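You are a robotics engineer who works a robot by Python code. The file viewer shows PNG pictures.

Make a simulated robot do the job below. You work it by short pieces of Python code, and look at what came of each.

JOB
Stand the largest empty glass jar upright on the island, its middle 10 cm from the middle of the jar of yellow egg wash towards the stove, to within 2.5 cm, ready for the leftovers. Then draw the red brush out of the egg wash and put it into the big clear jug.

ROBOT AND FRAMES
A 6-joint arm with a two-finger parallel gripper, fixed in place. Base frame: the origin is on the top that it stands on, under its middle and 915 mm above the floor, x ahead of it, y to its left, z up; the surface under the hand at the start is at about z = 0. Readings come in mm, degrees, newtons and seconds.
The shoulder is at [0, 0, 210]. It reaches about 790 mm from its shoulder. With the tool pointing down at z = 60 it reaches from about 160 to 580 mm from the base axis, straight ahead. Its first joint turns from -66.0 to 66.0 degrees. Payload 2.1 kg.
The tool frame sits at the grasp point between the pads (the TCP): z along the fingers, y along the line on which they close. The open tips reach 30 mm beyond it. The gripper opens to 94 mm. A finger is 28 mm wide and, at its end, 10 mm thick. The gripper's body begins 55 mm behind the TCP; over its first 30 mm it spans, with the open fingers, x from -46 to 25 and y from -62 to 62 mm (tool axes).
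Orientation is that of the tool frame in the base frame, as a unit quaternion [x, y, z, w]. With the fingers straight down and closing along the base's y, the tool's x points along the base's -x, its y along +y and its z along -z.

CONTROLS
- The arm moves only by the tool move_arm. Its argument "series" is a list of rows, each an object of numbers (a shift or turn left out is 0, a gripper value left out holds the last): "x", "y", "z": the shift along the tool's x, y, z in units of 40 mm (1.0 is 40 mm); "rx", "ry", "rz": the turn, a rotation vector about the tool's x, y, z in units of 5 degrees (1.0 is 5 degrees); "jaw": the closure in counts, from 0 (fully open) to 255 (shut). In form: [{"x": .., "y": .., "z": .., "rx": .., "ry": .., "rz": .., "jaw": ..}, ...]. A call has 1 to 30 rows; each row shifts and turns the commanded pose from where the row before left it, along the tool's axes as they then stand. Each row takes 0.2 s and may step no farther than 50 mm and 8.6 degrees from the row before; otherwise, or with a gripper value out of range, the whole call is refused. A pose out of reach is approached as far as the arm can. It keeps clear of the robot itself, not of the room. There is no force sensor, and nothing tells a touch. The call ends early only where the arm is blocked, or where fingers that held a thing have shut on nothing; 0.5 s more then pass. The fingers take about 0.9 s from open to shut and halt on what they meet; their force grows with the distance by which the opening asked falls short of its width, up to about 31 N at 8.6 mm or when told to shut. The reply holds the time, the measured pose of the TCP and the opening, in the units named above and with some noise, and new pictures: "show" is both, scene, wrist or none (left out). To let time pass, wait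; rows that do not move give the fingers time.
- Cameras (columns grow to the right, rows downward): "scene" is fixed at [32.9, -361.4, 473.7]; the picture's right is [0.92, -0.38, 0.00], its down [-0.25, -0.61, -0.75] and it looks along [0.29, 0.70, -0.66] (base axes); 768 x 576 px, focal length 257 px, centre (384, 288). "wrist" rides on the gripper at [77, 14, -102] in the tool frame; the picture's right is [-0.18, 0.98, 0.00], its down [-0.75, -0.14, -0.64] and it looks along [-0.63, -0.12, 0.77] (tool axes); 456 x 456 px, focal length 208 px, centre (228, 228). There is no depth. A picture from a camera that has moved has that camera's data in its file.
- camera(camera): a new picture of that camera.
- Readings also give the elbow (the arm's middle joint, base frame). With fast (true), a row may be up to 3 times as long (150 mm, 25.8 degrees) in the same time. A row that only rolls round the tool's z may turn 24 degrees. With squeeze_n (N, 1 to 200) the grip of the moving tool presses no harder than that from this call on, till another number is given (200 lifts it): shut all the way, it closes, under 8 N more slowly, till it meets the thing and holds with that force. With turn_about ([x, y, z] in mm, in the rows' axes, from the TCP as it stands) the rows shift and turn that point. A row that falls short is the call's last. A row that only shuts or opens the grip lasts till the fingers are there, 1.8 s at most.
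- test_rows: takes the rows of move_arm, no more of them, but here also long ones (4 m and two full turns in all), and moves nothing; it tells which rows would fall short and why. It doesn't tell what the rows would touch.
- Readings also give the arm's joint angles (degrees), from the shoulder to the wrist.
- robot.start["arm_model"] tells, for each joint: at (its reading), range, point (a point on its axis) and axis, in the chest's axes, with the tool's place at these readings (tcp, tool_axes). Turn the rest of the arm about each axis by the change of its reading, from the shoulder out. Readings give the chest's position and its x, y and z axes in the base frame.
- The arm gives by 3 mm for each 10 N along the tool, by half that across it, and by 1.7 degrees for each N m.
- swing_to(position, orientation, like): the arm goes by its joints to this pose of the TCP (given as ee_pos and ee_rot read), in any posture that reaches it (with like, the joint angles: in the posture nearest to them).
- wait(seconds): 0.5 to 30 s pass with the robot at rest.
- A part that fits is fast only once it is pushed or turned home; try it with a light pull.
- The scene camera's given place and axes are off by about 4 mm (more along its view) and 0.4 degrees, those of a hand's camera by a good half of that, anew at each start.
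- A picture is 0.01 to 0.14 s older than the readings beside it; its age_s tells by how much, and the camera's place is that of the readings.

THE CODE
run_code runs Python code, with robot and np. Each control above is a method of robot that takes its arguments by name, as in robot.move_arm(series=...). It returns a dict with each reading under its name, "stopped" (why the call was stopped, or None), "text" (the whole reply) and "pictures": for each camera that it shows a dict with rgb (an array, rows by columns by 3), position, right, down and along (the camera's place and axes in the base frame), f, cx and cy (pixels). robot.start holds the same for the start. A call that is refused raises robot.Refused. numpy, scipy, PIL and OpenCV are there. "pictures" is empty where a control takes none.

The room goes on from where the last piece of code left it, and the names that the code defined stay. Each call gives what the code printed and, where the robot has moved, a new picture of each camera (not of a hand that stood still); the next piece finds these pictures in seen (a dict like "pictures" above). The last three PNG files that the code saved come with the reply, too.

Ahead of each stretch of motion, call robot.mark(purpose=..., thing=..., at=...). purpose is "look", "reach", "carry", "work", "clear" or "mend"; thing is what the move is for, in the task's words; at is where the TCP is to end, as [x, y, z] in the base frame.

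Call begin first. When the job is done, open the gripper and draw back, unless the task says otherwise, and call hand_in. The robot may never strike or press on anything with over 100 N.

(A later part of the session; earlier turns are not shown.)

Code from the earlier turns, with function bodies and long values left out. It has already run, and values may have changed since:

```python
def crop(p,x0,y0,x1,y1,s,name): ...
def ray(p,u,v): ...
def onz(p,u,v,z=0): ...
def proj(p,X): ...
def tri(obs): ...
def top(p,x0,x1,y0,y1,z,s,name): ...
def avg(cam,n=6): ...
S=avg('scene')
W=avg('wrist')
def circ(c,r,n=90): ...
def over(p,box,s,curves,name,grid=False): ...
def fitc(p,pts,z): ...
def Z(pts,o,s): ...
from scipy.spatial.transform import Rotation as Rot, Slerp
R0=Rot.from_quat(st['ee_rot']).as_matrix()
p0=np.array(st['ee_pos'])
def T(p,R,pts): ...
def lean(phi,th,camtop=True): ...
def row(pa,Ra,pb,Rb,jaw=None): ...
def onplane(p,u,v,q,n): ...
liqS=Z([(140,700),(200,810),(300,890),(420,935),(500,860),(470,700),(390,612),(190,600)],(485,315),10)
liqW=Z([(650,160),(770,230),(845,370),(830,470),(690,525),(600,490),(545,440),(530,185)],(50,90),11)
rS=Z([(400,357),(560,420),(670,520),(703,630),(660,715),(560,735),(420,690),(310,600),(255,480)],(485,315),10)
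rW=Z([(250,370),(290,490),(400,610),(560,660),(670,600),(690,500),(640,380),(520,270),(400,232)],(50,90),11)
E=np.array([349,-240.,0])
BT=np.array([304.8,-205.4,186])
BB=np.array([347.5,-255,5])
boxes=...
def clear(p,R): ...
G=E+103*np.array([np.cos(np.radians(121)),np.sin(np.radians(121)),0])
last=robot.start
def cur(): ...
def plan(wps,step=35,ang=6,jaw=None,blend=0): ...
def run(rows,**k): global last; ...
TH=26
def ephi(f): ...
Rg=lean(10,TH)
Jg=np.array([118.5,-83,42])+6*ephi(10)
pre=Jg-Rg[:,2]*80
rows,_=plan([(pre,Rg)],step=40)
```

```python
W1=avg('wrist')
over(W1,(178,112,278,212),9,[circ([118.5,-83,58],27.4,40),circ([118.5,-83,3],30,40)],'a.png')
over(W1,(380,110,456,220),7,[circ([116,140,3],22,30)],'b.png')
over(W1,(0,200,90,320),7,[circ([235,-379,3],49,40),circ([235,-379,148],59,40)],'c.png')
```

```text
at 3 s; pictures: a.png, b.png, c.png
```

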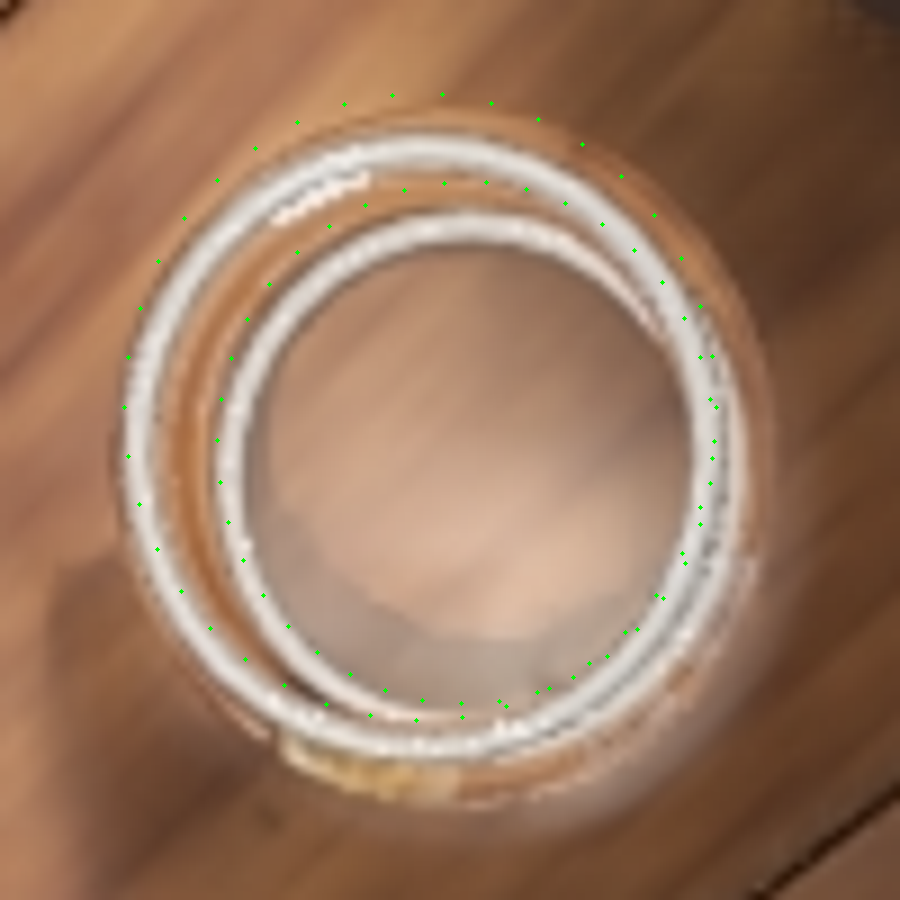

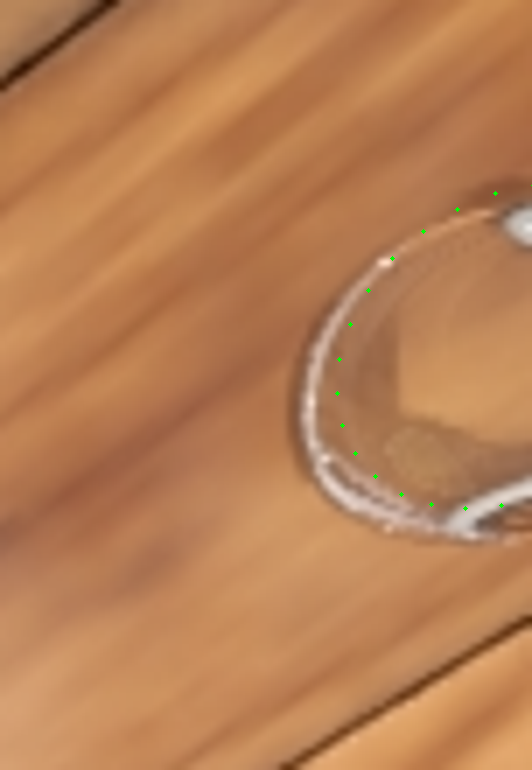

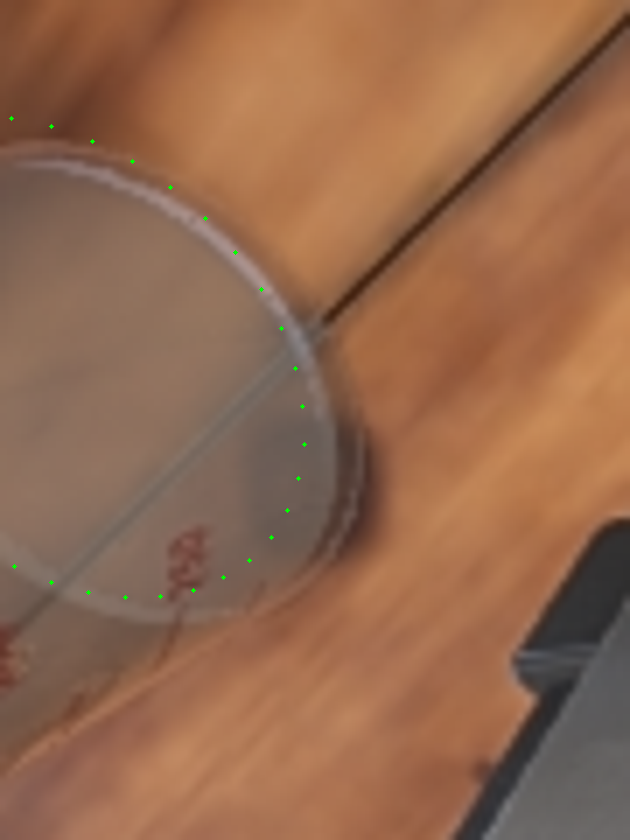

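```python
r1=Z([(430,148),(137,440),(430,747),(708,450),(220,240),(620,228),(225,660),(630,660)],(178,112),9)
b1=Z([(470,227),(229,470),(440,716),(300,305),(620,285),(300,650)],(178,112),9)
for z in (52,55,58):print(fitc(W1,r1,z))
print(fitc(W1,b1,3))
jb1=Z([(30,160),(150,195),(250,270),(320,380),(335,480),(290,580),(180,617),(60,590)],(0,200),7)
for z in (3,6,9):print('jug',z,fitc(W1,jb1,z))
c=fitc(W1,r1,56)[0]
Jc=np.array([c[0],c[1],42]);Jg=Jc+6*ephi(10);print(Jg)
assert np.linalg.norm(Jc[:2]-[118.5,-83])<8
rows,_=plan([(Jg,Rg)],step=25)
robot.mark(purpose='reach',thing='largest empty glass jar',at=Jg.tolist())
run(rows+[{'jaw':255}],squeeze_n=20);
```

```text
(array([121.7, -83.2,  27.4]), np.float64(0.2628409974416712))
(array([121.9, -82.9,  27. ]), np.float64(0.2586107240630433))
(array([122. , -82.6,  26.5]), np.float64(0.25438045038450596))
(array([121.9, -82.9,  28.5]), np.float64(0.3809395732054739))
jug 3 (array([ 241.3, -372. ,   46.9]), np.float64(0.6307017806844755))
jug 6 (array([ 239.9, -368.1,   46.3]), np.float64(0.6226639498413746))
jug 9 (array([ 238.5, -364.2,   45.7]), np.float64(0.6146261191545364))
[127.8 -81.8  42. ]
time: 6.3
ee_pos: [127.0, -81.3, 41.8]
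ee_rot: [-0.085, 0.97, -0.021, -0.226]
width: 66.9
joint angles: [17.6, 10.8, 0.0, 162.3, -12.8, 113.0, -30.1]
elbow: [43.3, -13.2, 455.7]
joints allow a turn about the tool's z of: [200.0, -140.0]
chest position: [-0.3, -0.8, 209.3]
chest axes: [[1.0, 0.0, 0.0], [0.0, 1.0, 0.0], [0.0, 0.0, 1.0]]
at 6 s; pictures: scene, wrist
```

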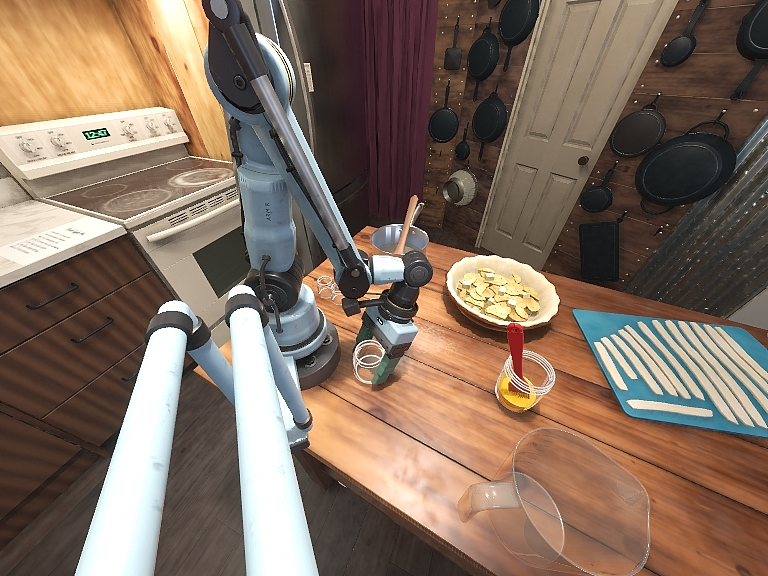

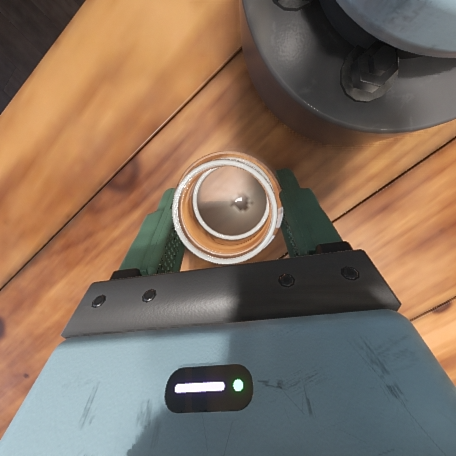

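```python
W2=avg('wrist')
pg,Rgm=cur()
Rp=Rot.from_euler('z',33,degrees=True).as_matrix()@Rgm
Gj=E+102*ephi(121);Gp=Gj+5.3*ephi(43);Gp[2]=pg[2]
print(Gj,Gp)
wps=[(pg+[12,0,32],Rot.from_euler('z',3,degrees=True).as_matrix()@Rgm),(Gp+[-18,38,32],Rp),(Gp+[0,0,12],Rp),(Gp+[0,0,0.3],Rp)]
rows,poses=plan(wps,step=25,blend=0.6)
for q in poses:print(q[0],clear(*q))
print(robot.test_rows(series=rows)['text'])
over(W2,(158,135,298,275),6,[circ([122,-82.8,56],27,40),circ([122,-82.8,3],28.5,40)],'a.png')
```

```text
[ 296.5 -152.6    0. ] [ 300.3 -149.    41.8]
[130.2 -81.3  50.4] {'body': 113, 'body2': 106, 'fing': 151, 'tip': 194, 'cam': 193, 'arm': 156, 'wr': 105}
[137.6 -81.6  66.2] {'body': 104, 'body2': 98, 'fing': 140, 'tip': 182, 'cam': 188, 'arm': 152, 'wr': 107}
[155.  -84.6  73.8] {'body': 92, 'body2': 89, 'fing': 122, 'tip': 162, 'cam': 174, 'arm': 143, 'wr': 105}
[177.5 -89.3  73.8] {'body': 82, 'body2': 82, 'fing': 104, 'tip': 140, 'cam': 154, 'arm': 132, 'wr': 100}
[200.  -93.9  73.8] {'body': 72, 'body2': 73, 'fing': 89, 'tip': 120, 'cam': 134, 'arm': 122, 'wr': 92}
[222.5 -98.6  73.8] {'body': 61, 'body2': 68, 'fing': 73, 'tip': 102, 'cam': 114, 'arm': 110, 'wr': 81}
[ 245.  -103.2   73.8] {'body': 53, 'body2': 68, 'fing': 62, 'tip': 83, 'cam': 94, 'arm': 95, 'wr': 69}
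[ 267.4 -107.9   73.8] {'body': 51, 'body2': 69, 'fing': 58, 'tip': 67, 'cam': 76, 'arm': 79, 'wr': 64}
[ 284.6 -118.    70. ] {'body': 46, 'body2': 67, 'fing': 49, 'tip': 54, 'cam': 56, 'arm': 61, 'wr': 58}
[ 294.2 -136.    60.6] {'body': 34, 'body2': 57, 'fing': 34, 'tip': 38, 'cam': 34, 'arm': 39, 'wr': 45}
[ 299.8 -147.8   50.5] {'body': 28, 'body2': 51, 'fing': 25, 'tip': 29, 'cam': 22, 'arm': 24, 'wr': 39}
[ 300.3 -149.    42.1] {'body': 28, 'body2': 51, 'fing': 26, 'tip': 31, 'cam': 21, 'arm': 24, 'wr': 39}
every row is in reach
at 6 s; pictures: scene, wrist, a.png
```

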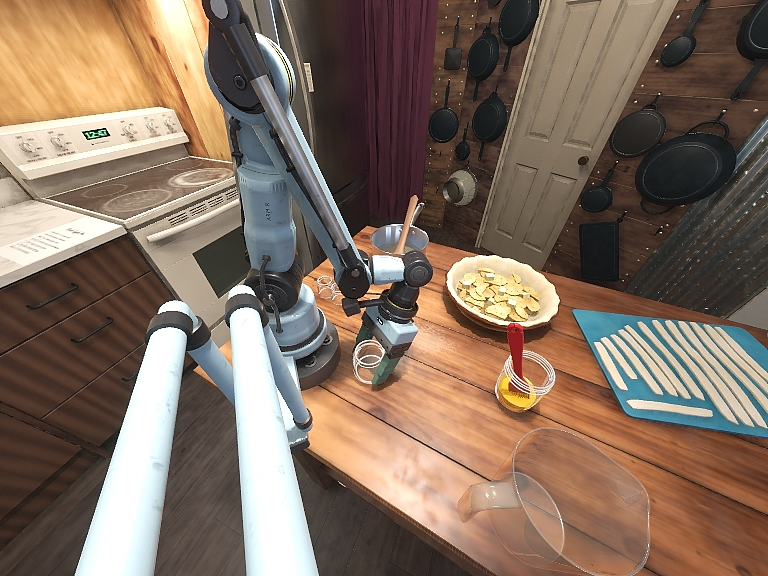

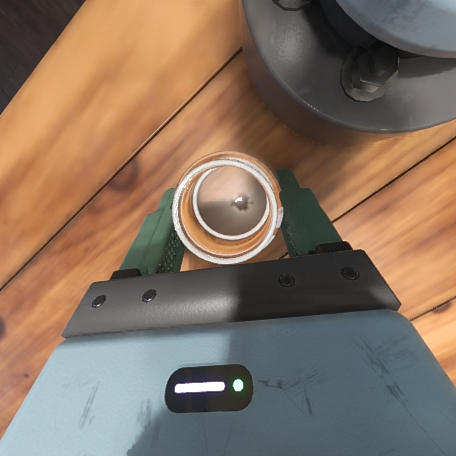

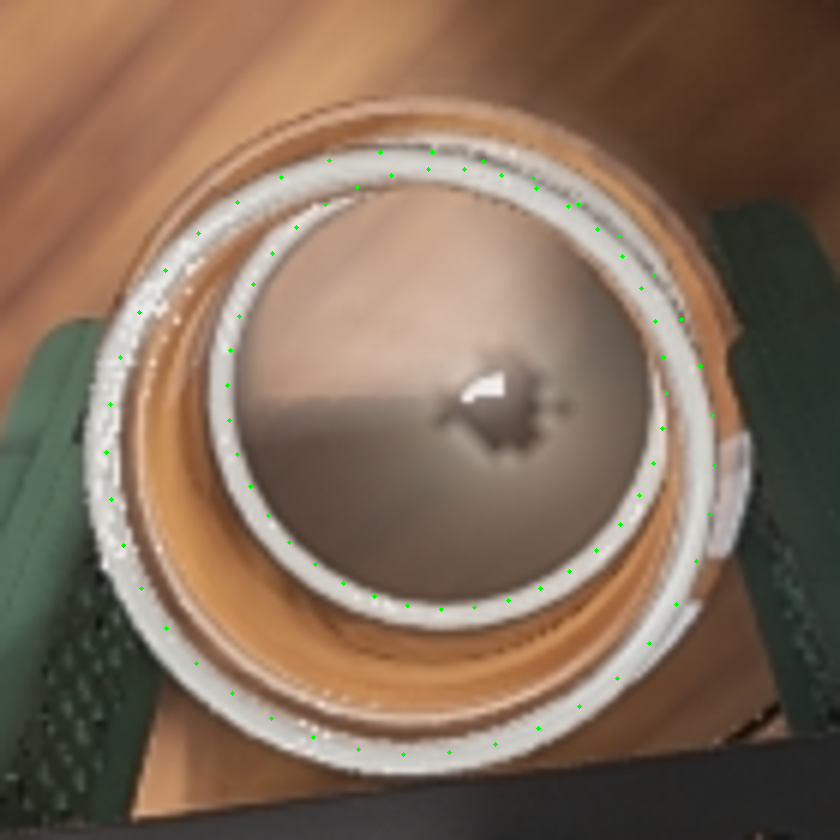

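```python
robot.mark(purpose='carry',thing='largest empty glass jar',at=Gp.tolist())
l=rows[-1]
rows2=rows[:-1]+[{k:v*0.7 for k,v in l.items()},{k:v*0.3 for k,v in l.items()}]
run(rows2)
W3=avg('wrist');S3=avg('scene')
over(W3,(0,100,330,330),4,[circ([*Gj[:2],56],27,40),circ([*Gj[:2],3],28.5,40),circ([349,-240,93],33),circ([349,-240,20],32)],'a.png')
over(S3,(420,250,580,420),6,[circ([*Gj[:2],56],27,40),circ([*Gj[:2],3],28.5,40),BT],'b.png')
```

```text
time: 9.1
ee_pos: [299.6, -149.7, 41.0]
ee_rot: [-0.356, 0.906, -0.084, -0.211]
width: 66.9
joint angles: [14.1, 31.7, 0.0, 145.2, -22.5, 103.8, -59.9]
elbow: [124.5, -33.9, 423.2]
joints allow a turn about the tool's z of: [230.0, -110.0]
chest position: [-0.3, -0.8, 209.3]
chest axes: [[1.0, 0.0, 0.0], [0.0, 1.0, 0.0], [0.0, 0.0, 1.0]]
at 9 s; pictures: scene, wrist, a.png, b.png
```

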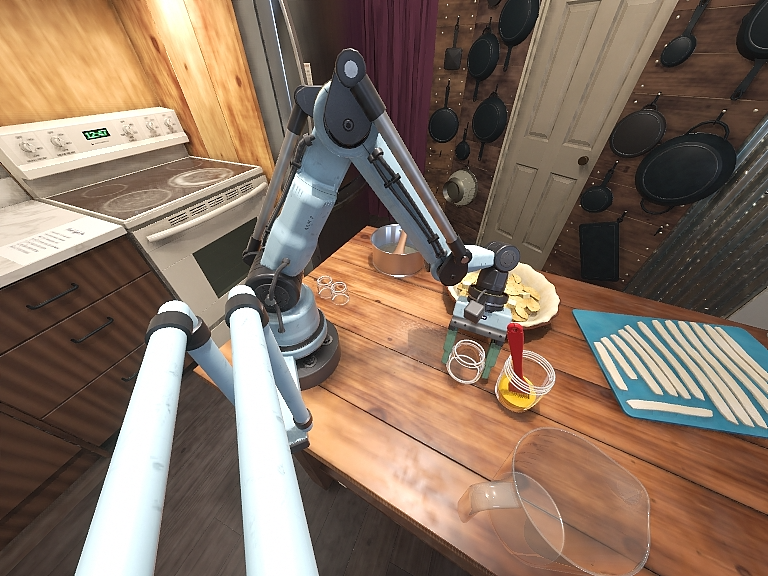

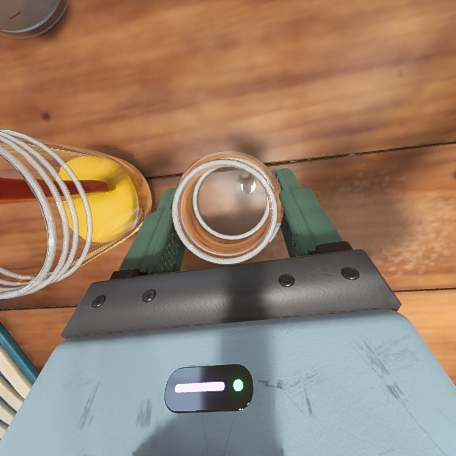

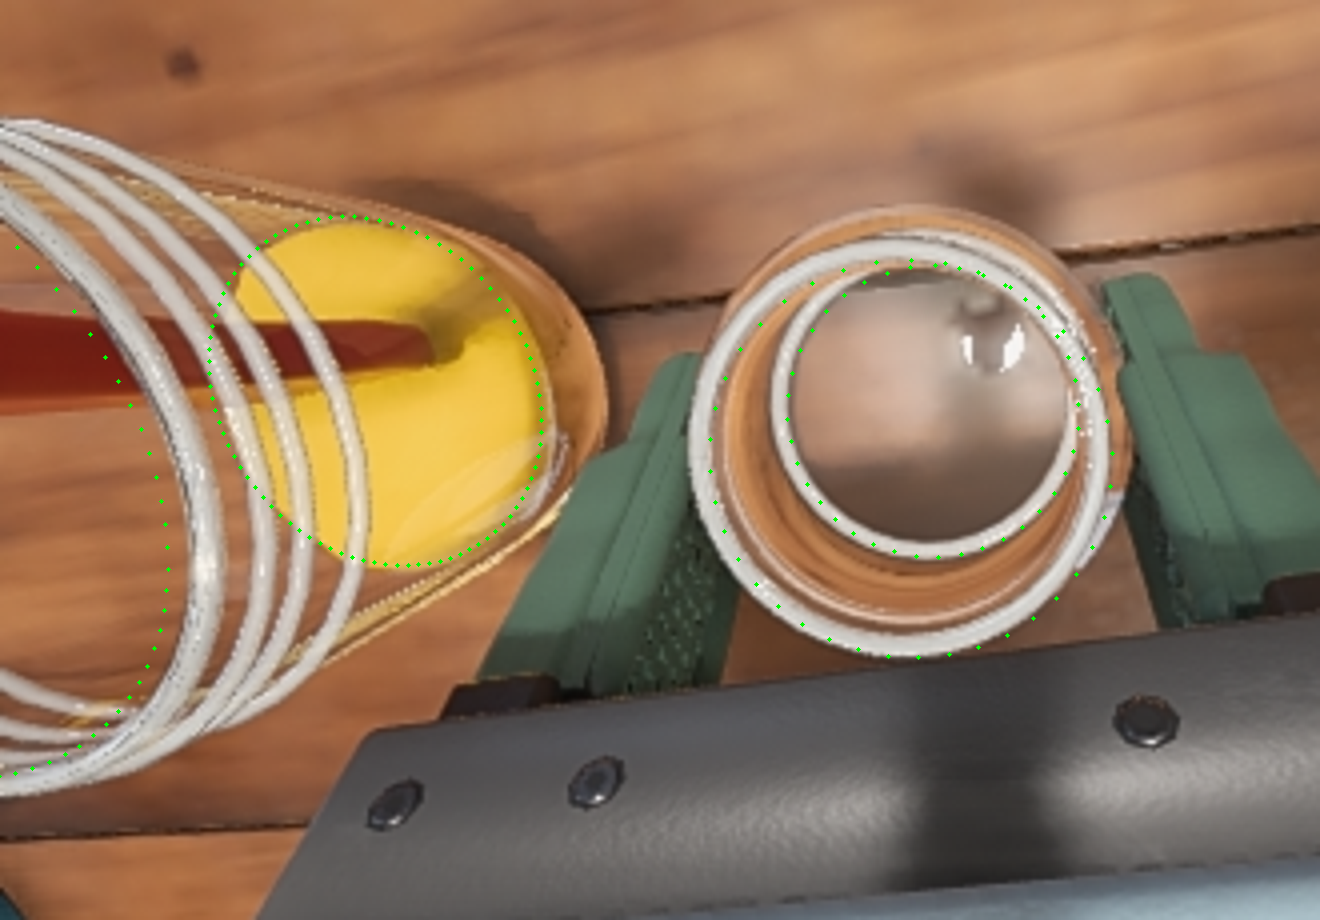

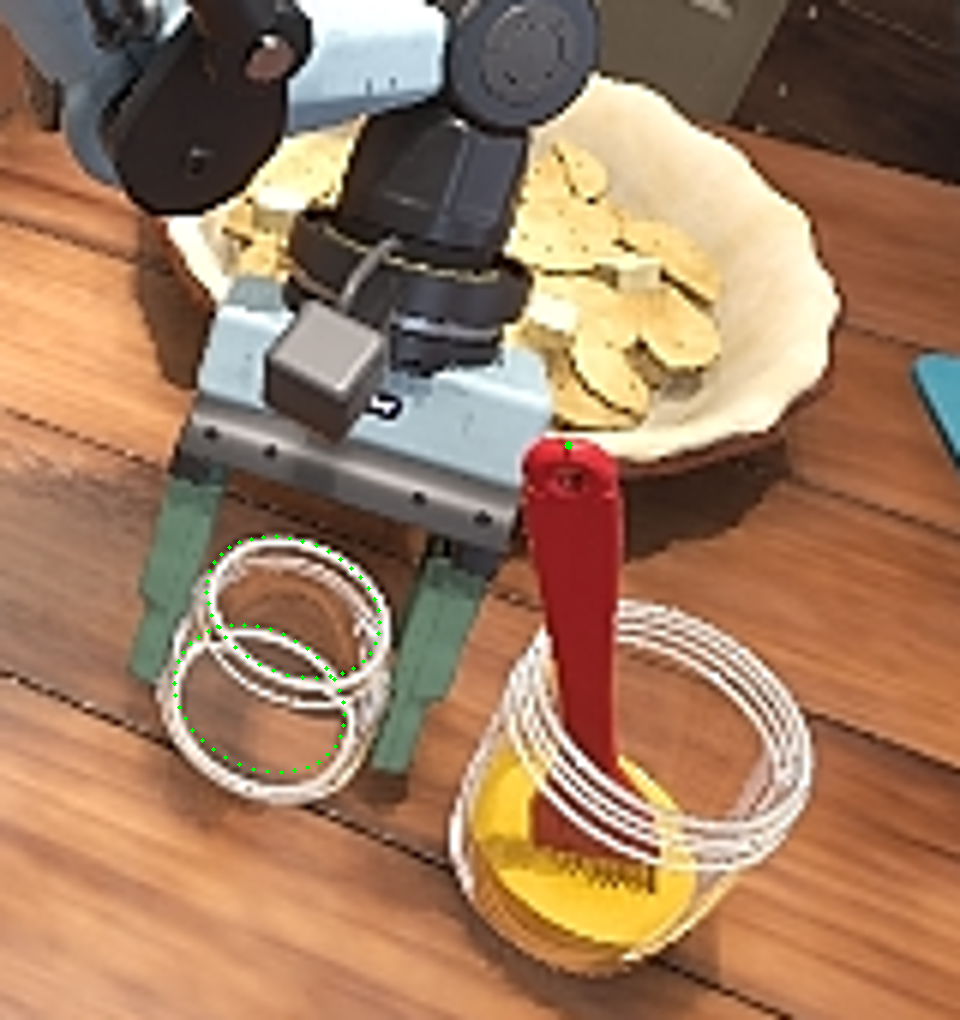

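```python
crop(S3,0,90,290,260,4,'a.png')
cs=np.array([onz(S3,*uv,0) for uv in [(125,221),(262,168),(38,198),(190,156)]]);print(cs)
d=cs.mean(0)-E;print('stove dir',np.degrees(np.arctan2(d[1],d[0])))
pp,Rpm=cur()
print('jar',pp-5.3*ephi(43),np.linalg.norm((pp-5.3*ephi(43)-E)[:2]))
o,d1=ray(W3,0,100+362/4);o,d2=ray(W3,425/4,100+345/4);n=np.cross(d1,d2);n/=np.linalg.norm(n)
print(n*100,(BT-o)@n,(BB-o)@n,(np.array([329.8,-235.5,81.1])-o)@n)
Rb=lean(-42,0);Bg=np.array([309,-209,187.]);Bpre=Bg+[0,0,55]
back=pp-Rpm[:,2]*65
wps=[(back,Rpm),(back+[0,5,70],lean(25,20)),(np.array([312,-150,238.]),lean(-15,8)),(Bpre,Rb)]
rows,poses=plan(wps,step=35,ang=7.5,blend=0.8)
for q in poses:print(q[0],clear(*q))
print(robot.test_rows(series=rows)['text'])
```

```text
[[ -555.9   909.9     0. ]
 [  -14.5  1429.6     0. ]
 [-1003.7  1347.6     0. ]
 [ -450.1  1897.5     0. ]]
stove dir 117.59163941845314
jar [ 295.7 -153.3   41. ] 101.74827203462102
[81.1 58.5  2.2] -2.344923820479194 -0.7819797657519426 -2.0264704513767122
[ 303.9 -145.7   52.9] {'body': 32, 'body2': 55, 'fing': 26, 'tip': 30, 'cam': 21, 'arm': 25, 'wr': 43}
[ 312.4 -137.7   76.8] {'body': 42, 'body2': 65, 'fing': 30, 'tip': 30, 'cam': 28, 'arm': 39, 'wr': 56}
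[ 319.2 -130.6  105.4] {'body': 48, 'body2': 71, 'fing': 34, 'tip': 30, 'cam': 50, 'arm': 63, 'wr': 73}
[ 320.6 -127.7  132.1] {'body': 44, 'body2': 67, 'fing': 29, 'tip': 26, 'cam': 72, 'arm': 84, 'wr': 86}
[ 320.5 -126.2  157.4] {'body': 45, 'body2': 62, 'fing': 22, 'tip': 20, 'cam': 91, 'arm': 103, 'wr': 101}
[ 319.7 -127.7  175.7] {'body': 50, 'body2': 61, 'fing': 14, 'tip': 13, 'cam': 106, 'arm': 117, 'wr': 113}
[ 318.3 -131.8  188. ] {'body': 55, 'body2': 61, 'fing': 5, 'tip': 6, 'cam': 116, 'arm': 124, 'wr': 120}
[ 316.8 -136.1  199.7] {'body': 63, 'body2': 65, 'fing': 4, 'tip': -2, 'cam': 127, 'arm': 131, 'wr': 128}
[ 315.3 -140.4  211.5] {'body': 71, 'body2': 72, 'fing': 12, 'tip': -4, 'cam': 137, 'arm': 138, 'wr': 136}
[ 313.8 -144.6  223.2] {'body': 81, 'body2': 81, 'fing': 21, 'tip': -3, 'cam': 148, 'arm': 146, 'wr': 145}
[ 312.5 -150.2  233.6] {'body': 90, 'body2': 90, 'fing': 30, 'tip': 5, 'cam': 158, 'arm': 153, 'wr': 153}
[ 311.4 -161.2  238.6] {'body': 95, 'body2': 95, 'fing': 35, 'tip': 10, 'cam': 160, 'arm': 155, 'wr': 158}
[ 310.7 -176.1  239.8] {'body': 96, 'body2': 96, 'fing': 36, 'tip': 11, 'cam': 159, 'arm': 154, 'wr': 159}
[ 309.9 -191.   240.8] {'body': 98, 'body2': 98, 'fing': 38, 'tip': 13, 'cam': 156, 'arm': 155, 'wr': 161}
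[ 309.3 -203.   241.6] {'body': 99, 'body2': 99, 'fing': 39, 'tip': 14, 'cam': 154, 'arm': 156, 'wr': 162}
[ 309. -209.  242.] {'body': 99, 'body2': 99, 'fing': 39, 'tip': 14, 'cam': 153, 'arm': 156, 'wr': 162}
every row is in reach
at 9 s; pictures: scene, wrist, a.png
```

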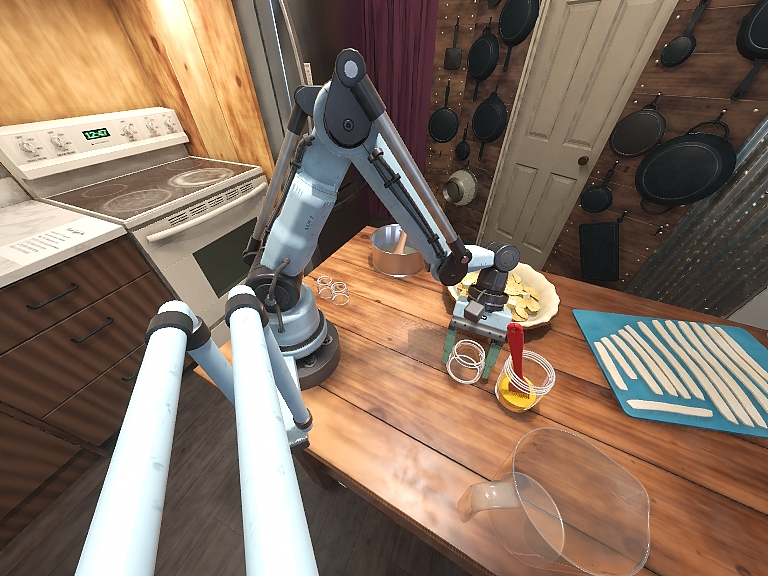

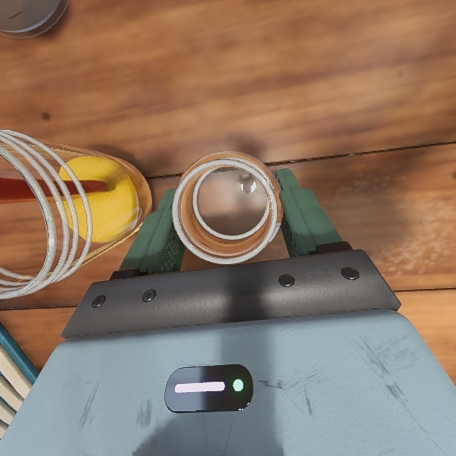

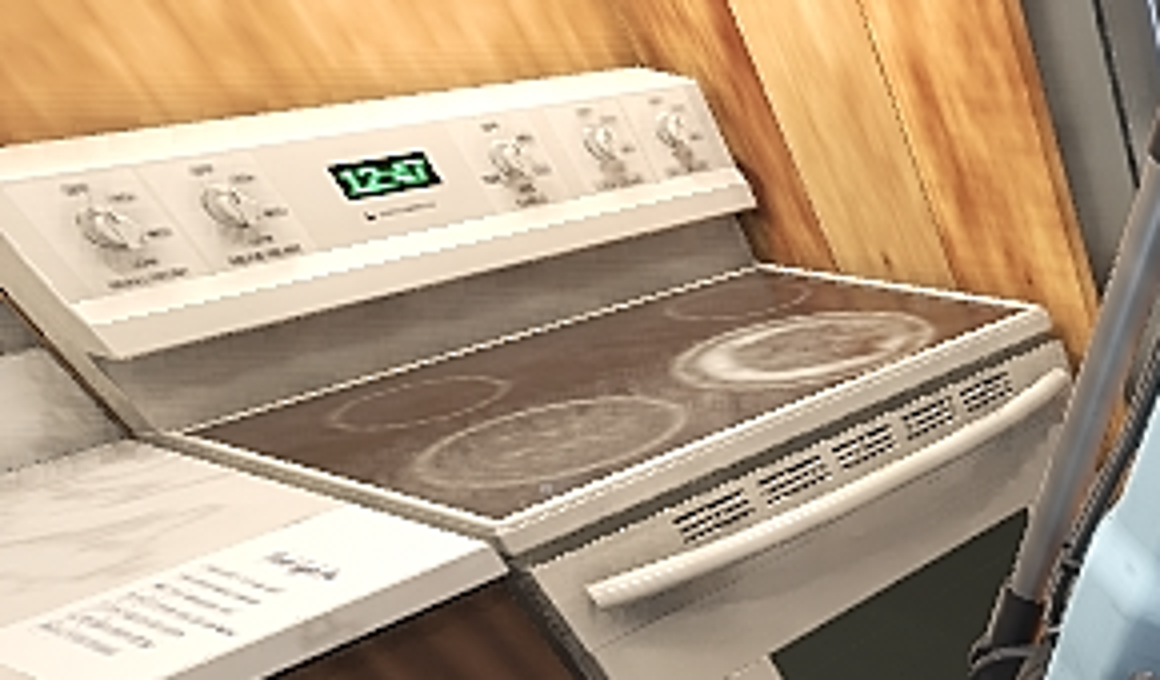

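```python
Rb=lean(-46,0);Bg=np.array([310,-208.5,187.]);Bpre=Bg+[0,0,55]
wps=[(back,Rpm),(np.array([323,-116,175.]),lean(28,20)),(np.array([318,-130,248.]),lean(-10,10)),(Bpre,Rb)]
rows,poses=plan(wps,step=35,ang=7.8,blend=0.8)
cl=[min(clear(*q).values()) for q in poses];print(cl);assert min(cl)>=12
def jw(w):return float(round(255*(1-w/94)))
for r,q in zip(rows,poses): r['jaw']=jw(79) if q[0][2]<150 else jw(48)
robot.mark(purpose='clear',thing='largest empty glass jar',at=pp.tolist())
run([{'jaw':jw(79)}])
assert last['width']>75
robot.mark(purpose='reach',thing='red brush',at=Bg.tolist())
run(rows)
W4=avg('wrist');S4=avg('scene')
over(W4,(130,60,330,290),5,[BT,[308.6,-209.8,170],circ([349,-240,93],33),circ([295.7,-153.3,56],27,40)],'a.png')
```

```text
[21, 28, 32, 30, 27, 21, 14, 11, 16, 20, 19, 17, 16, 15, 15, 14]
Traceback (most recent call last):
  File "code14", line 5, in <module>
    cl=[min(clear(*q).values()) for q in poses];print(cl);assert min(cl)>=12
                                                                 ^^^^^^^^^^^
AssertionError
at 9 s; pictures: none, as the robot has not moved
```

```python
wps=[(back,Rpm),(np.array([324,-112,175.]),lean(28,20)),(np.array([318,-124,248.]),lean(-10,10)),(Bpre,Rb)]
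rows,poses=plan(wps,step=35,ang=7.8,blend=0.8)
cl=[min(clear(*q).values()) for q in poses];print(cl);assert min(cl)>=12
def jw(w):return float(round(255*(1-w/94)))
for r,q in zip(rows,poses): r['jaw']=jw(79) if q[0][2]<150 else jw(48)
robot.mark(purpose='clear',thing='largest empty glass jar',at=pp.tolist())
run([{'jaw':jw(79)}])
assert last['width']>75
robot.mark(purpose='reach',thing='red brush',at=Bg.tolist())
run(rows)
W4=avg('wrist');S4=avg('scene')
over(W4,(130,60,330,290),5,[BT,[308.6,-209.8,170],circ([349,-240,93],33),circ([295.7,-153.3,56],27,40)],'a.png')
```

```text
[21, 28, 32, 32, 31, 25, 18, 16, 20, 24, 20, 17, 16, 15, 15, 14]
time: 9.9
ee_pos: [298.9, -150.0, 40.6]
ee_rot: [-0.357, 0.906, -0.084, -0.21]
width: 78.7
joint angles: [14.1, 32.0, 0.0, 145.4, -22.5, 103.8, -59.9]
elbow: [126.9, -30.0, 422.9]
joints allow a turn about the tool's z of: [230.0, -110.0]
chest position: [-0.3, -0.8, 209.3]
chest axes: [[1.0, 0.0, 0.0], [0.0, 1.0, 0.0], [0.0, 0.0, 1.0]]
time: 13.5
ee_pos: [310.3, -209.2, 242.5]
ee_rot: [0.391, 0.92, 0.004, 0.0]
width: 48.2
joint angles: [34.2, 5.9, 0.0, 94.8, 0.3, 90.2, 12.0]
elbow: [22.8, -16.9, 458.5]
joints allow a turn about the tool's z of: [160.0, -180.0]
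chest position: [-0.3, -0.8, 209.3]
chest axes: [[1.0, 0.0, 0.0], [0.0, 1.0, 0.0], [0.0, 0.0, 1.0]]
at 14 s; pictures: scene, wrist, a.png
```

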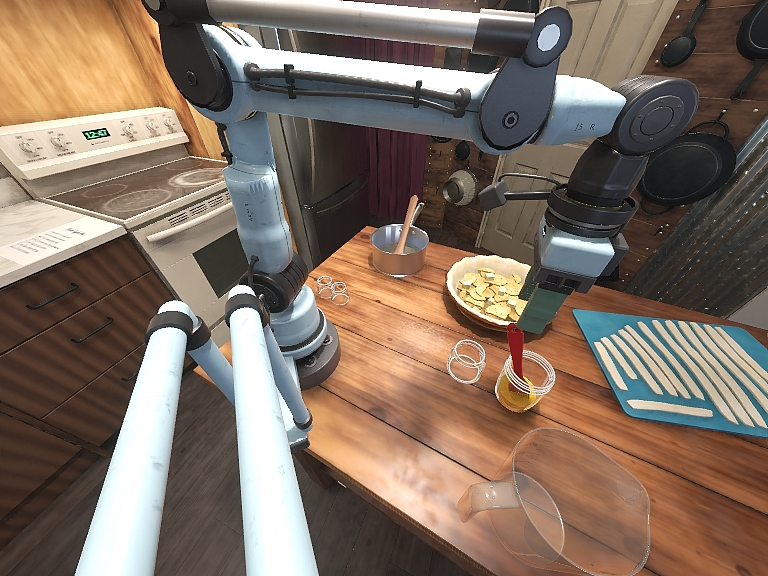

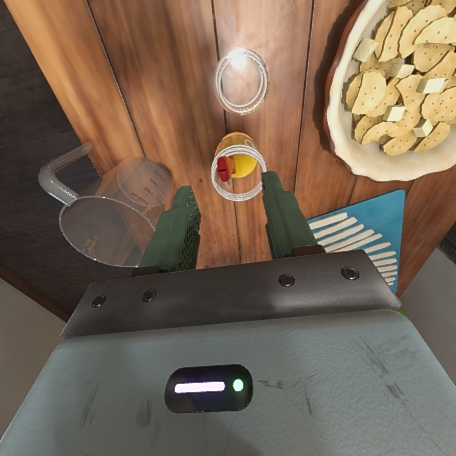

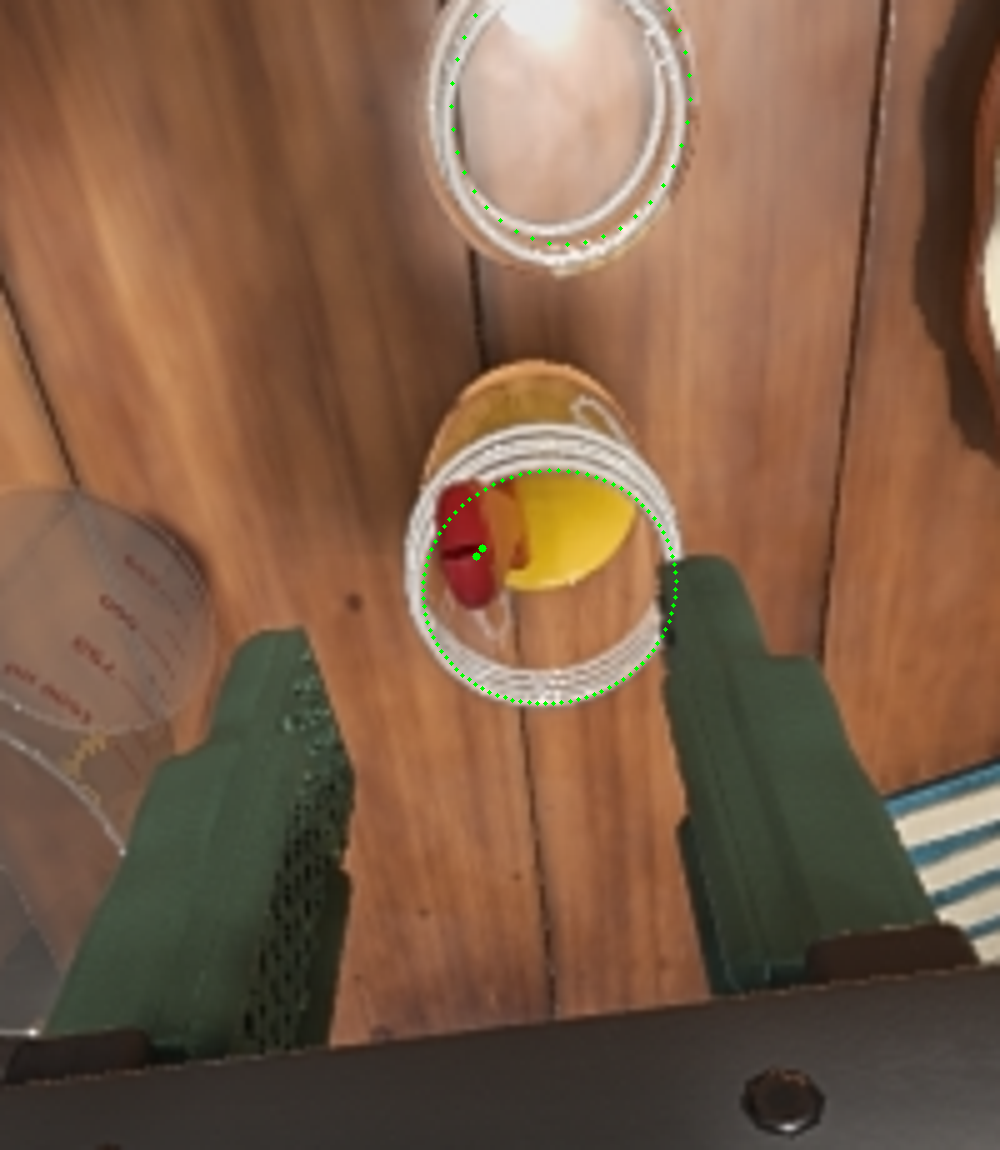

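```python
tp=(130+464/5,60+551/5)
print(tri([(S,485+297/10,315+95/10),(W,50+135/11,90+243/11),(W4,*tp)]),onz(W4,*tp,186))
a=onz(W4,130+458/5,60+483/5,178);b=onz(W4,130+477/5,60+608/5,178);print(a,b,np.degrees(np.arctan2(*(b-a)[1::-1])))
over(W4,(20,130,200,290),6,[circ([238,-376,3],48,40),circ([238,-376,148],59,60)],'a.png')
over(W4,(200,40,285,210),7,[],'b.png')
```

```text
(array([ 303.9, -205.6,  186. ]), [array([-0.3,  0.2]), array([-0.7, -0.8]), array([1.5, 0.7])]) [ 302.6 -205.8  186. ]
[ 297.4 -199.6  178. ] [ 311.9 -216.5  178. ] -49.36192641851847
at 14 s; pictures: a.png, b.png
```

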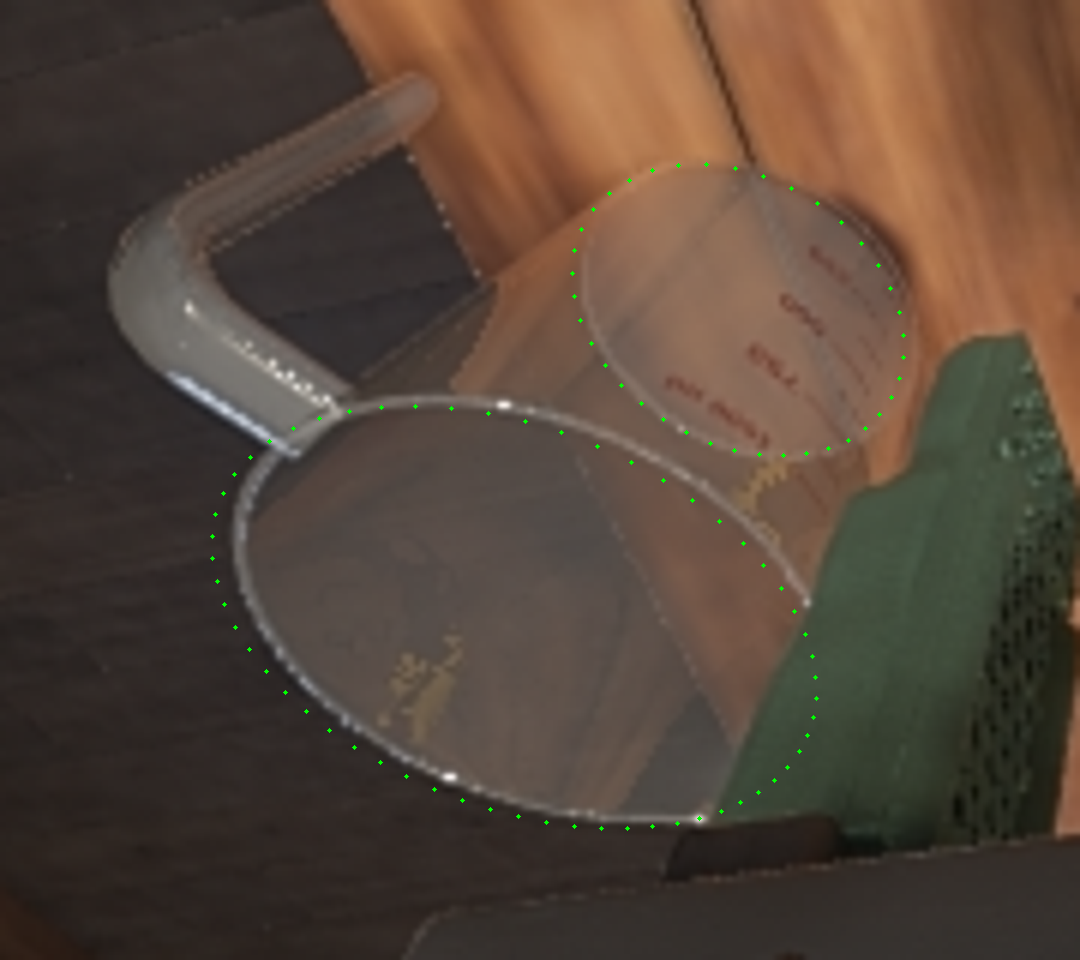

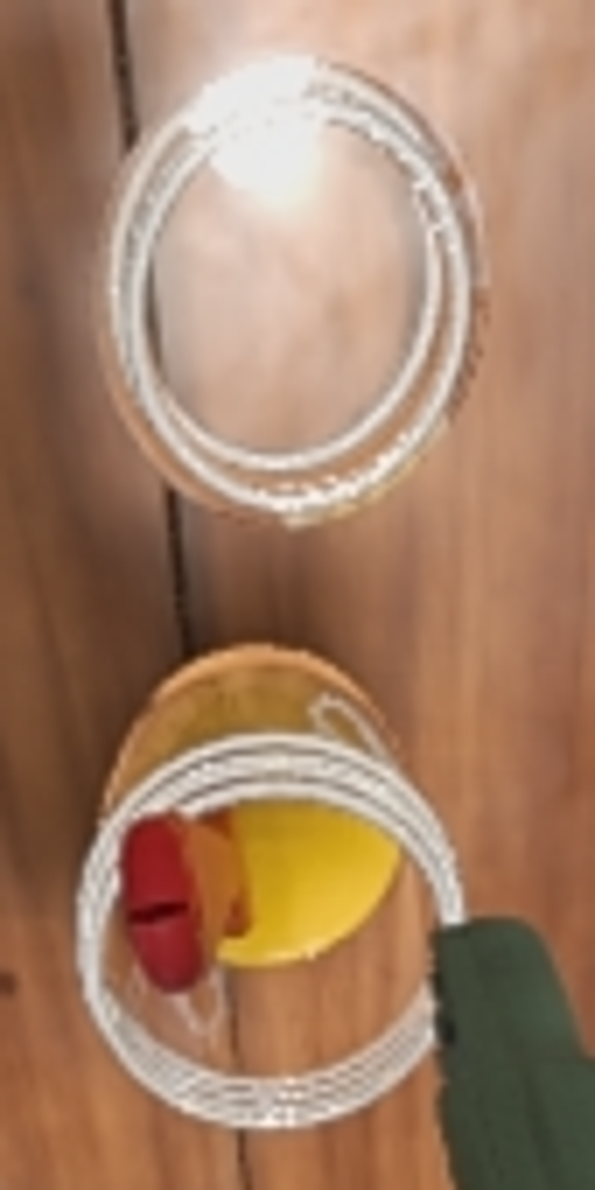

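```python
jr4=Z([(380,403),(503,404),(620,440),(720,500),(805,600),(590,815),(450,777),(345,720),(260,620),(240,530)],(20,130),6)
for z in (140,144,148):print(z,fitc(W4,jr4,z))
print('jar',fitc(W4,Z([(120,300),(462,290),(295,502),(165,440),(420,425),(420,160)],(200,40),7),56))
print('egg',fitc(W4,Z([(280,790),(85,960),(275,1120),(140,1070),(400,1075),(410,850)],(200,40),7),92))
Rb=lean(-48,0);Bg=np.array([307,-210,187.])
rows,_=plan([(Bg,Rb)],step=25)
robot.mark(purpose='reach',thing='red brush',at=Bg.tolist())
run(rows+[{'jaw':255}],squeeze_n=20)
W5=avg('wrist');S5=avg('scene')
over(W5,(150,120,310,290),6,[],'a.png')
over(S5,(470,290,590,430),7,[BT,BB],'b.png')
```

```text
140 (array([ 239.2, -380.4,   60. ]), np.float64(0.9779599435886155))
144 (array([ 239.7, -375.7,   58.8]), np.float64(0.9586897967970387))
148 (array([ 240.3, -371.1,   57.7]), np.float64(0.9394196499887002))
jar (array([ 294.8, -157.1,   27.6]), np.float64(0.2508003651463966))
egg (array([ 347.3, -240.3,   33.7]), np.float64(1.0736756945948969))
time: 16.8
ee_pos: [306.1, -210.7, 185.6]
ee_rot: [0.407, 0.913, 0.0, -0.001]
width: 10.8
joint angles: [34.5, 7.7, 0.0, 107.6, -0.1, 90.0, 13.5]
elbow: [31.4, -19.4, 456.0]
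joints allow a turn about the tool's z of: [150.0, -180.0]
chest position: [-0.3, -0.8, 209.3]
chest axes: [[1.0, 0.0, 0.0], [0.0, 1.0, 0.0], [0.0, 0.0, 1.0]]
at 17 s; pictures: scene, wrist, a.png, b.png
```

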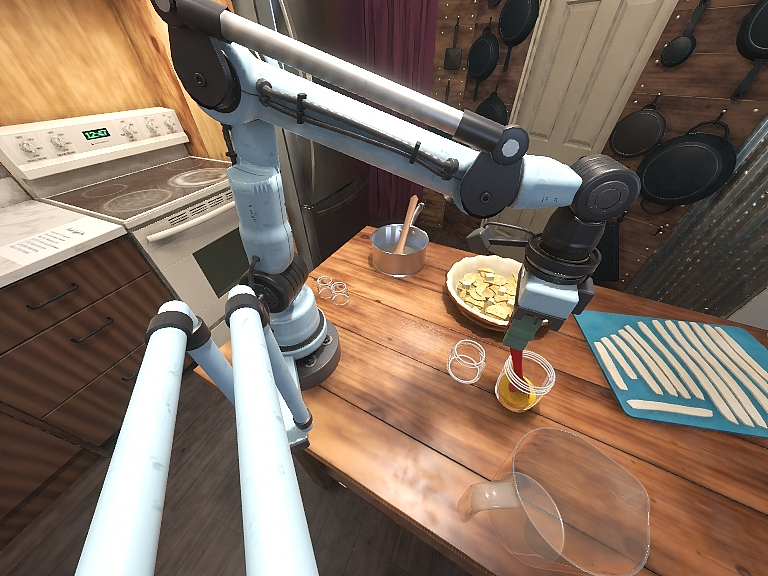

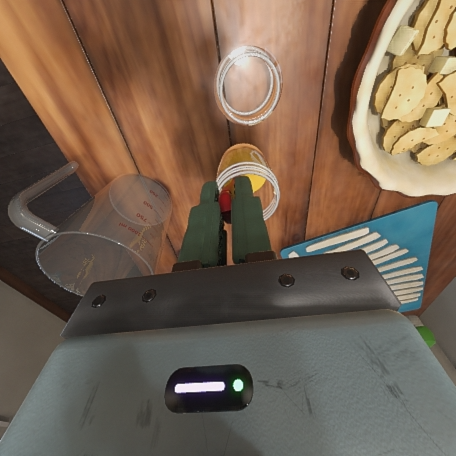

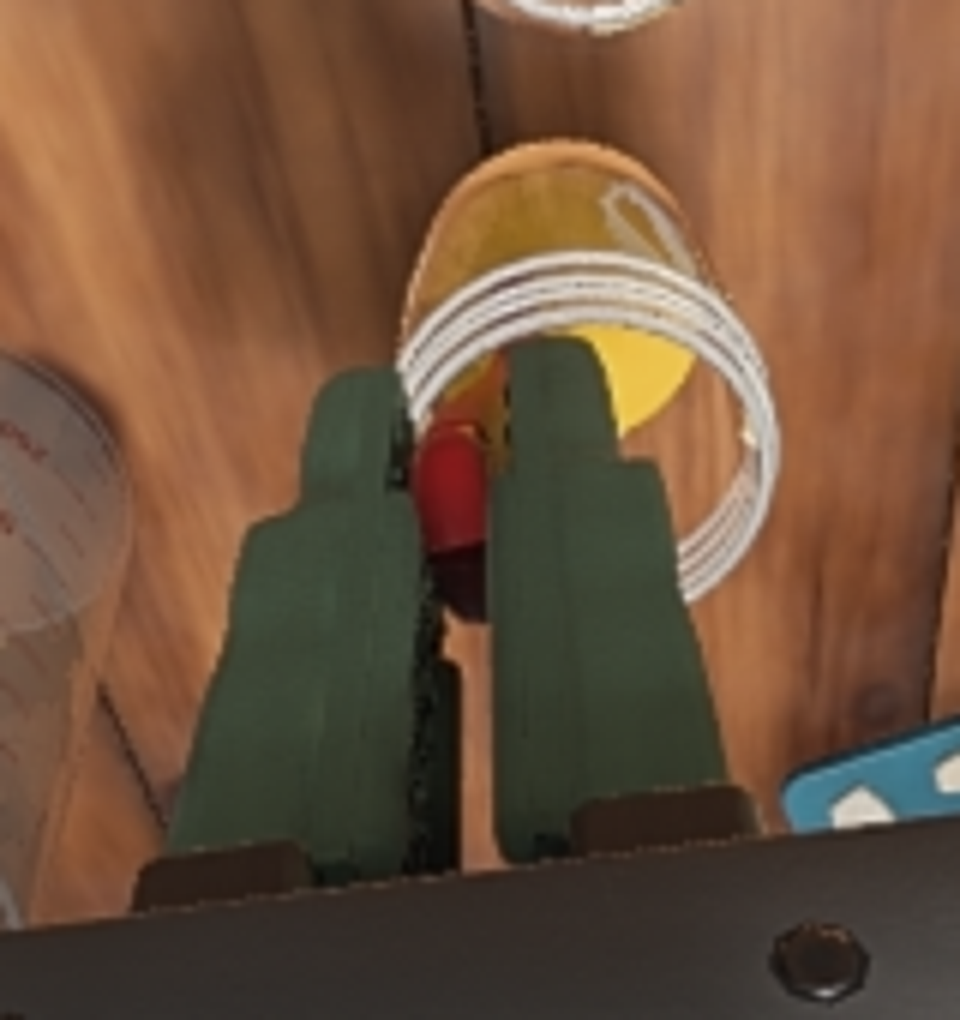

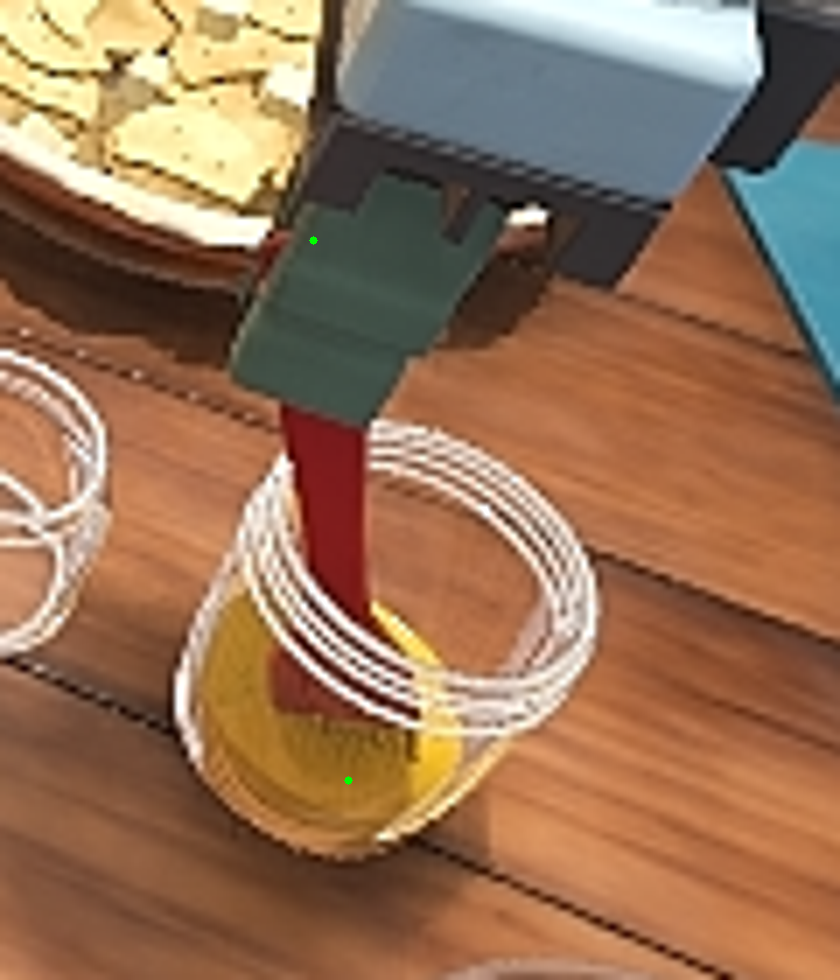

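```python
pb,Rbm=cur()
up=pb+[6,7,172]
rows,_=plan([(pb+[6,7,30],Rb),(up,Rb)],step=22,blend=0.6)
robot.mark(purpose='carry',thing='red brush',at=up.tolist())
run(rows)
W6=avg('wrist');S6=avg('scene')
dl=cur()[0]-pb
over(S6,(470,140,640,430),4,[BT+dl,BB+dl],'a.png')
over(W6,(150,60,310,260),5,[BB+dl],'b.png')
```

```text
time: 19.3
ee_pos: [312.5, -203.8, 357.2]
ee_rot: [0.407, 0.913, 0.0, -0.001]
width: 10.8
joint angles: [32.9, 9.8, 0.0, 67.0, -0.1, 90.0, 15.0]
elbow: [39.6, -23.4, 457.6]
joints allow a turn about the tool's z of: [150.0, -180.0]
chest position: [-0.3, -0.8, 209.3]
chest axes: [[1.0, 0.0, 0.0], [0.0, 1.0, 0.0], [0.0, 0.0, 1.0]]
at 19 s; pictures: scene, wrist, a.png, b.png
```

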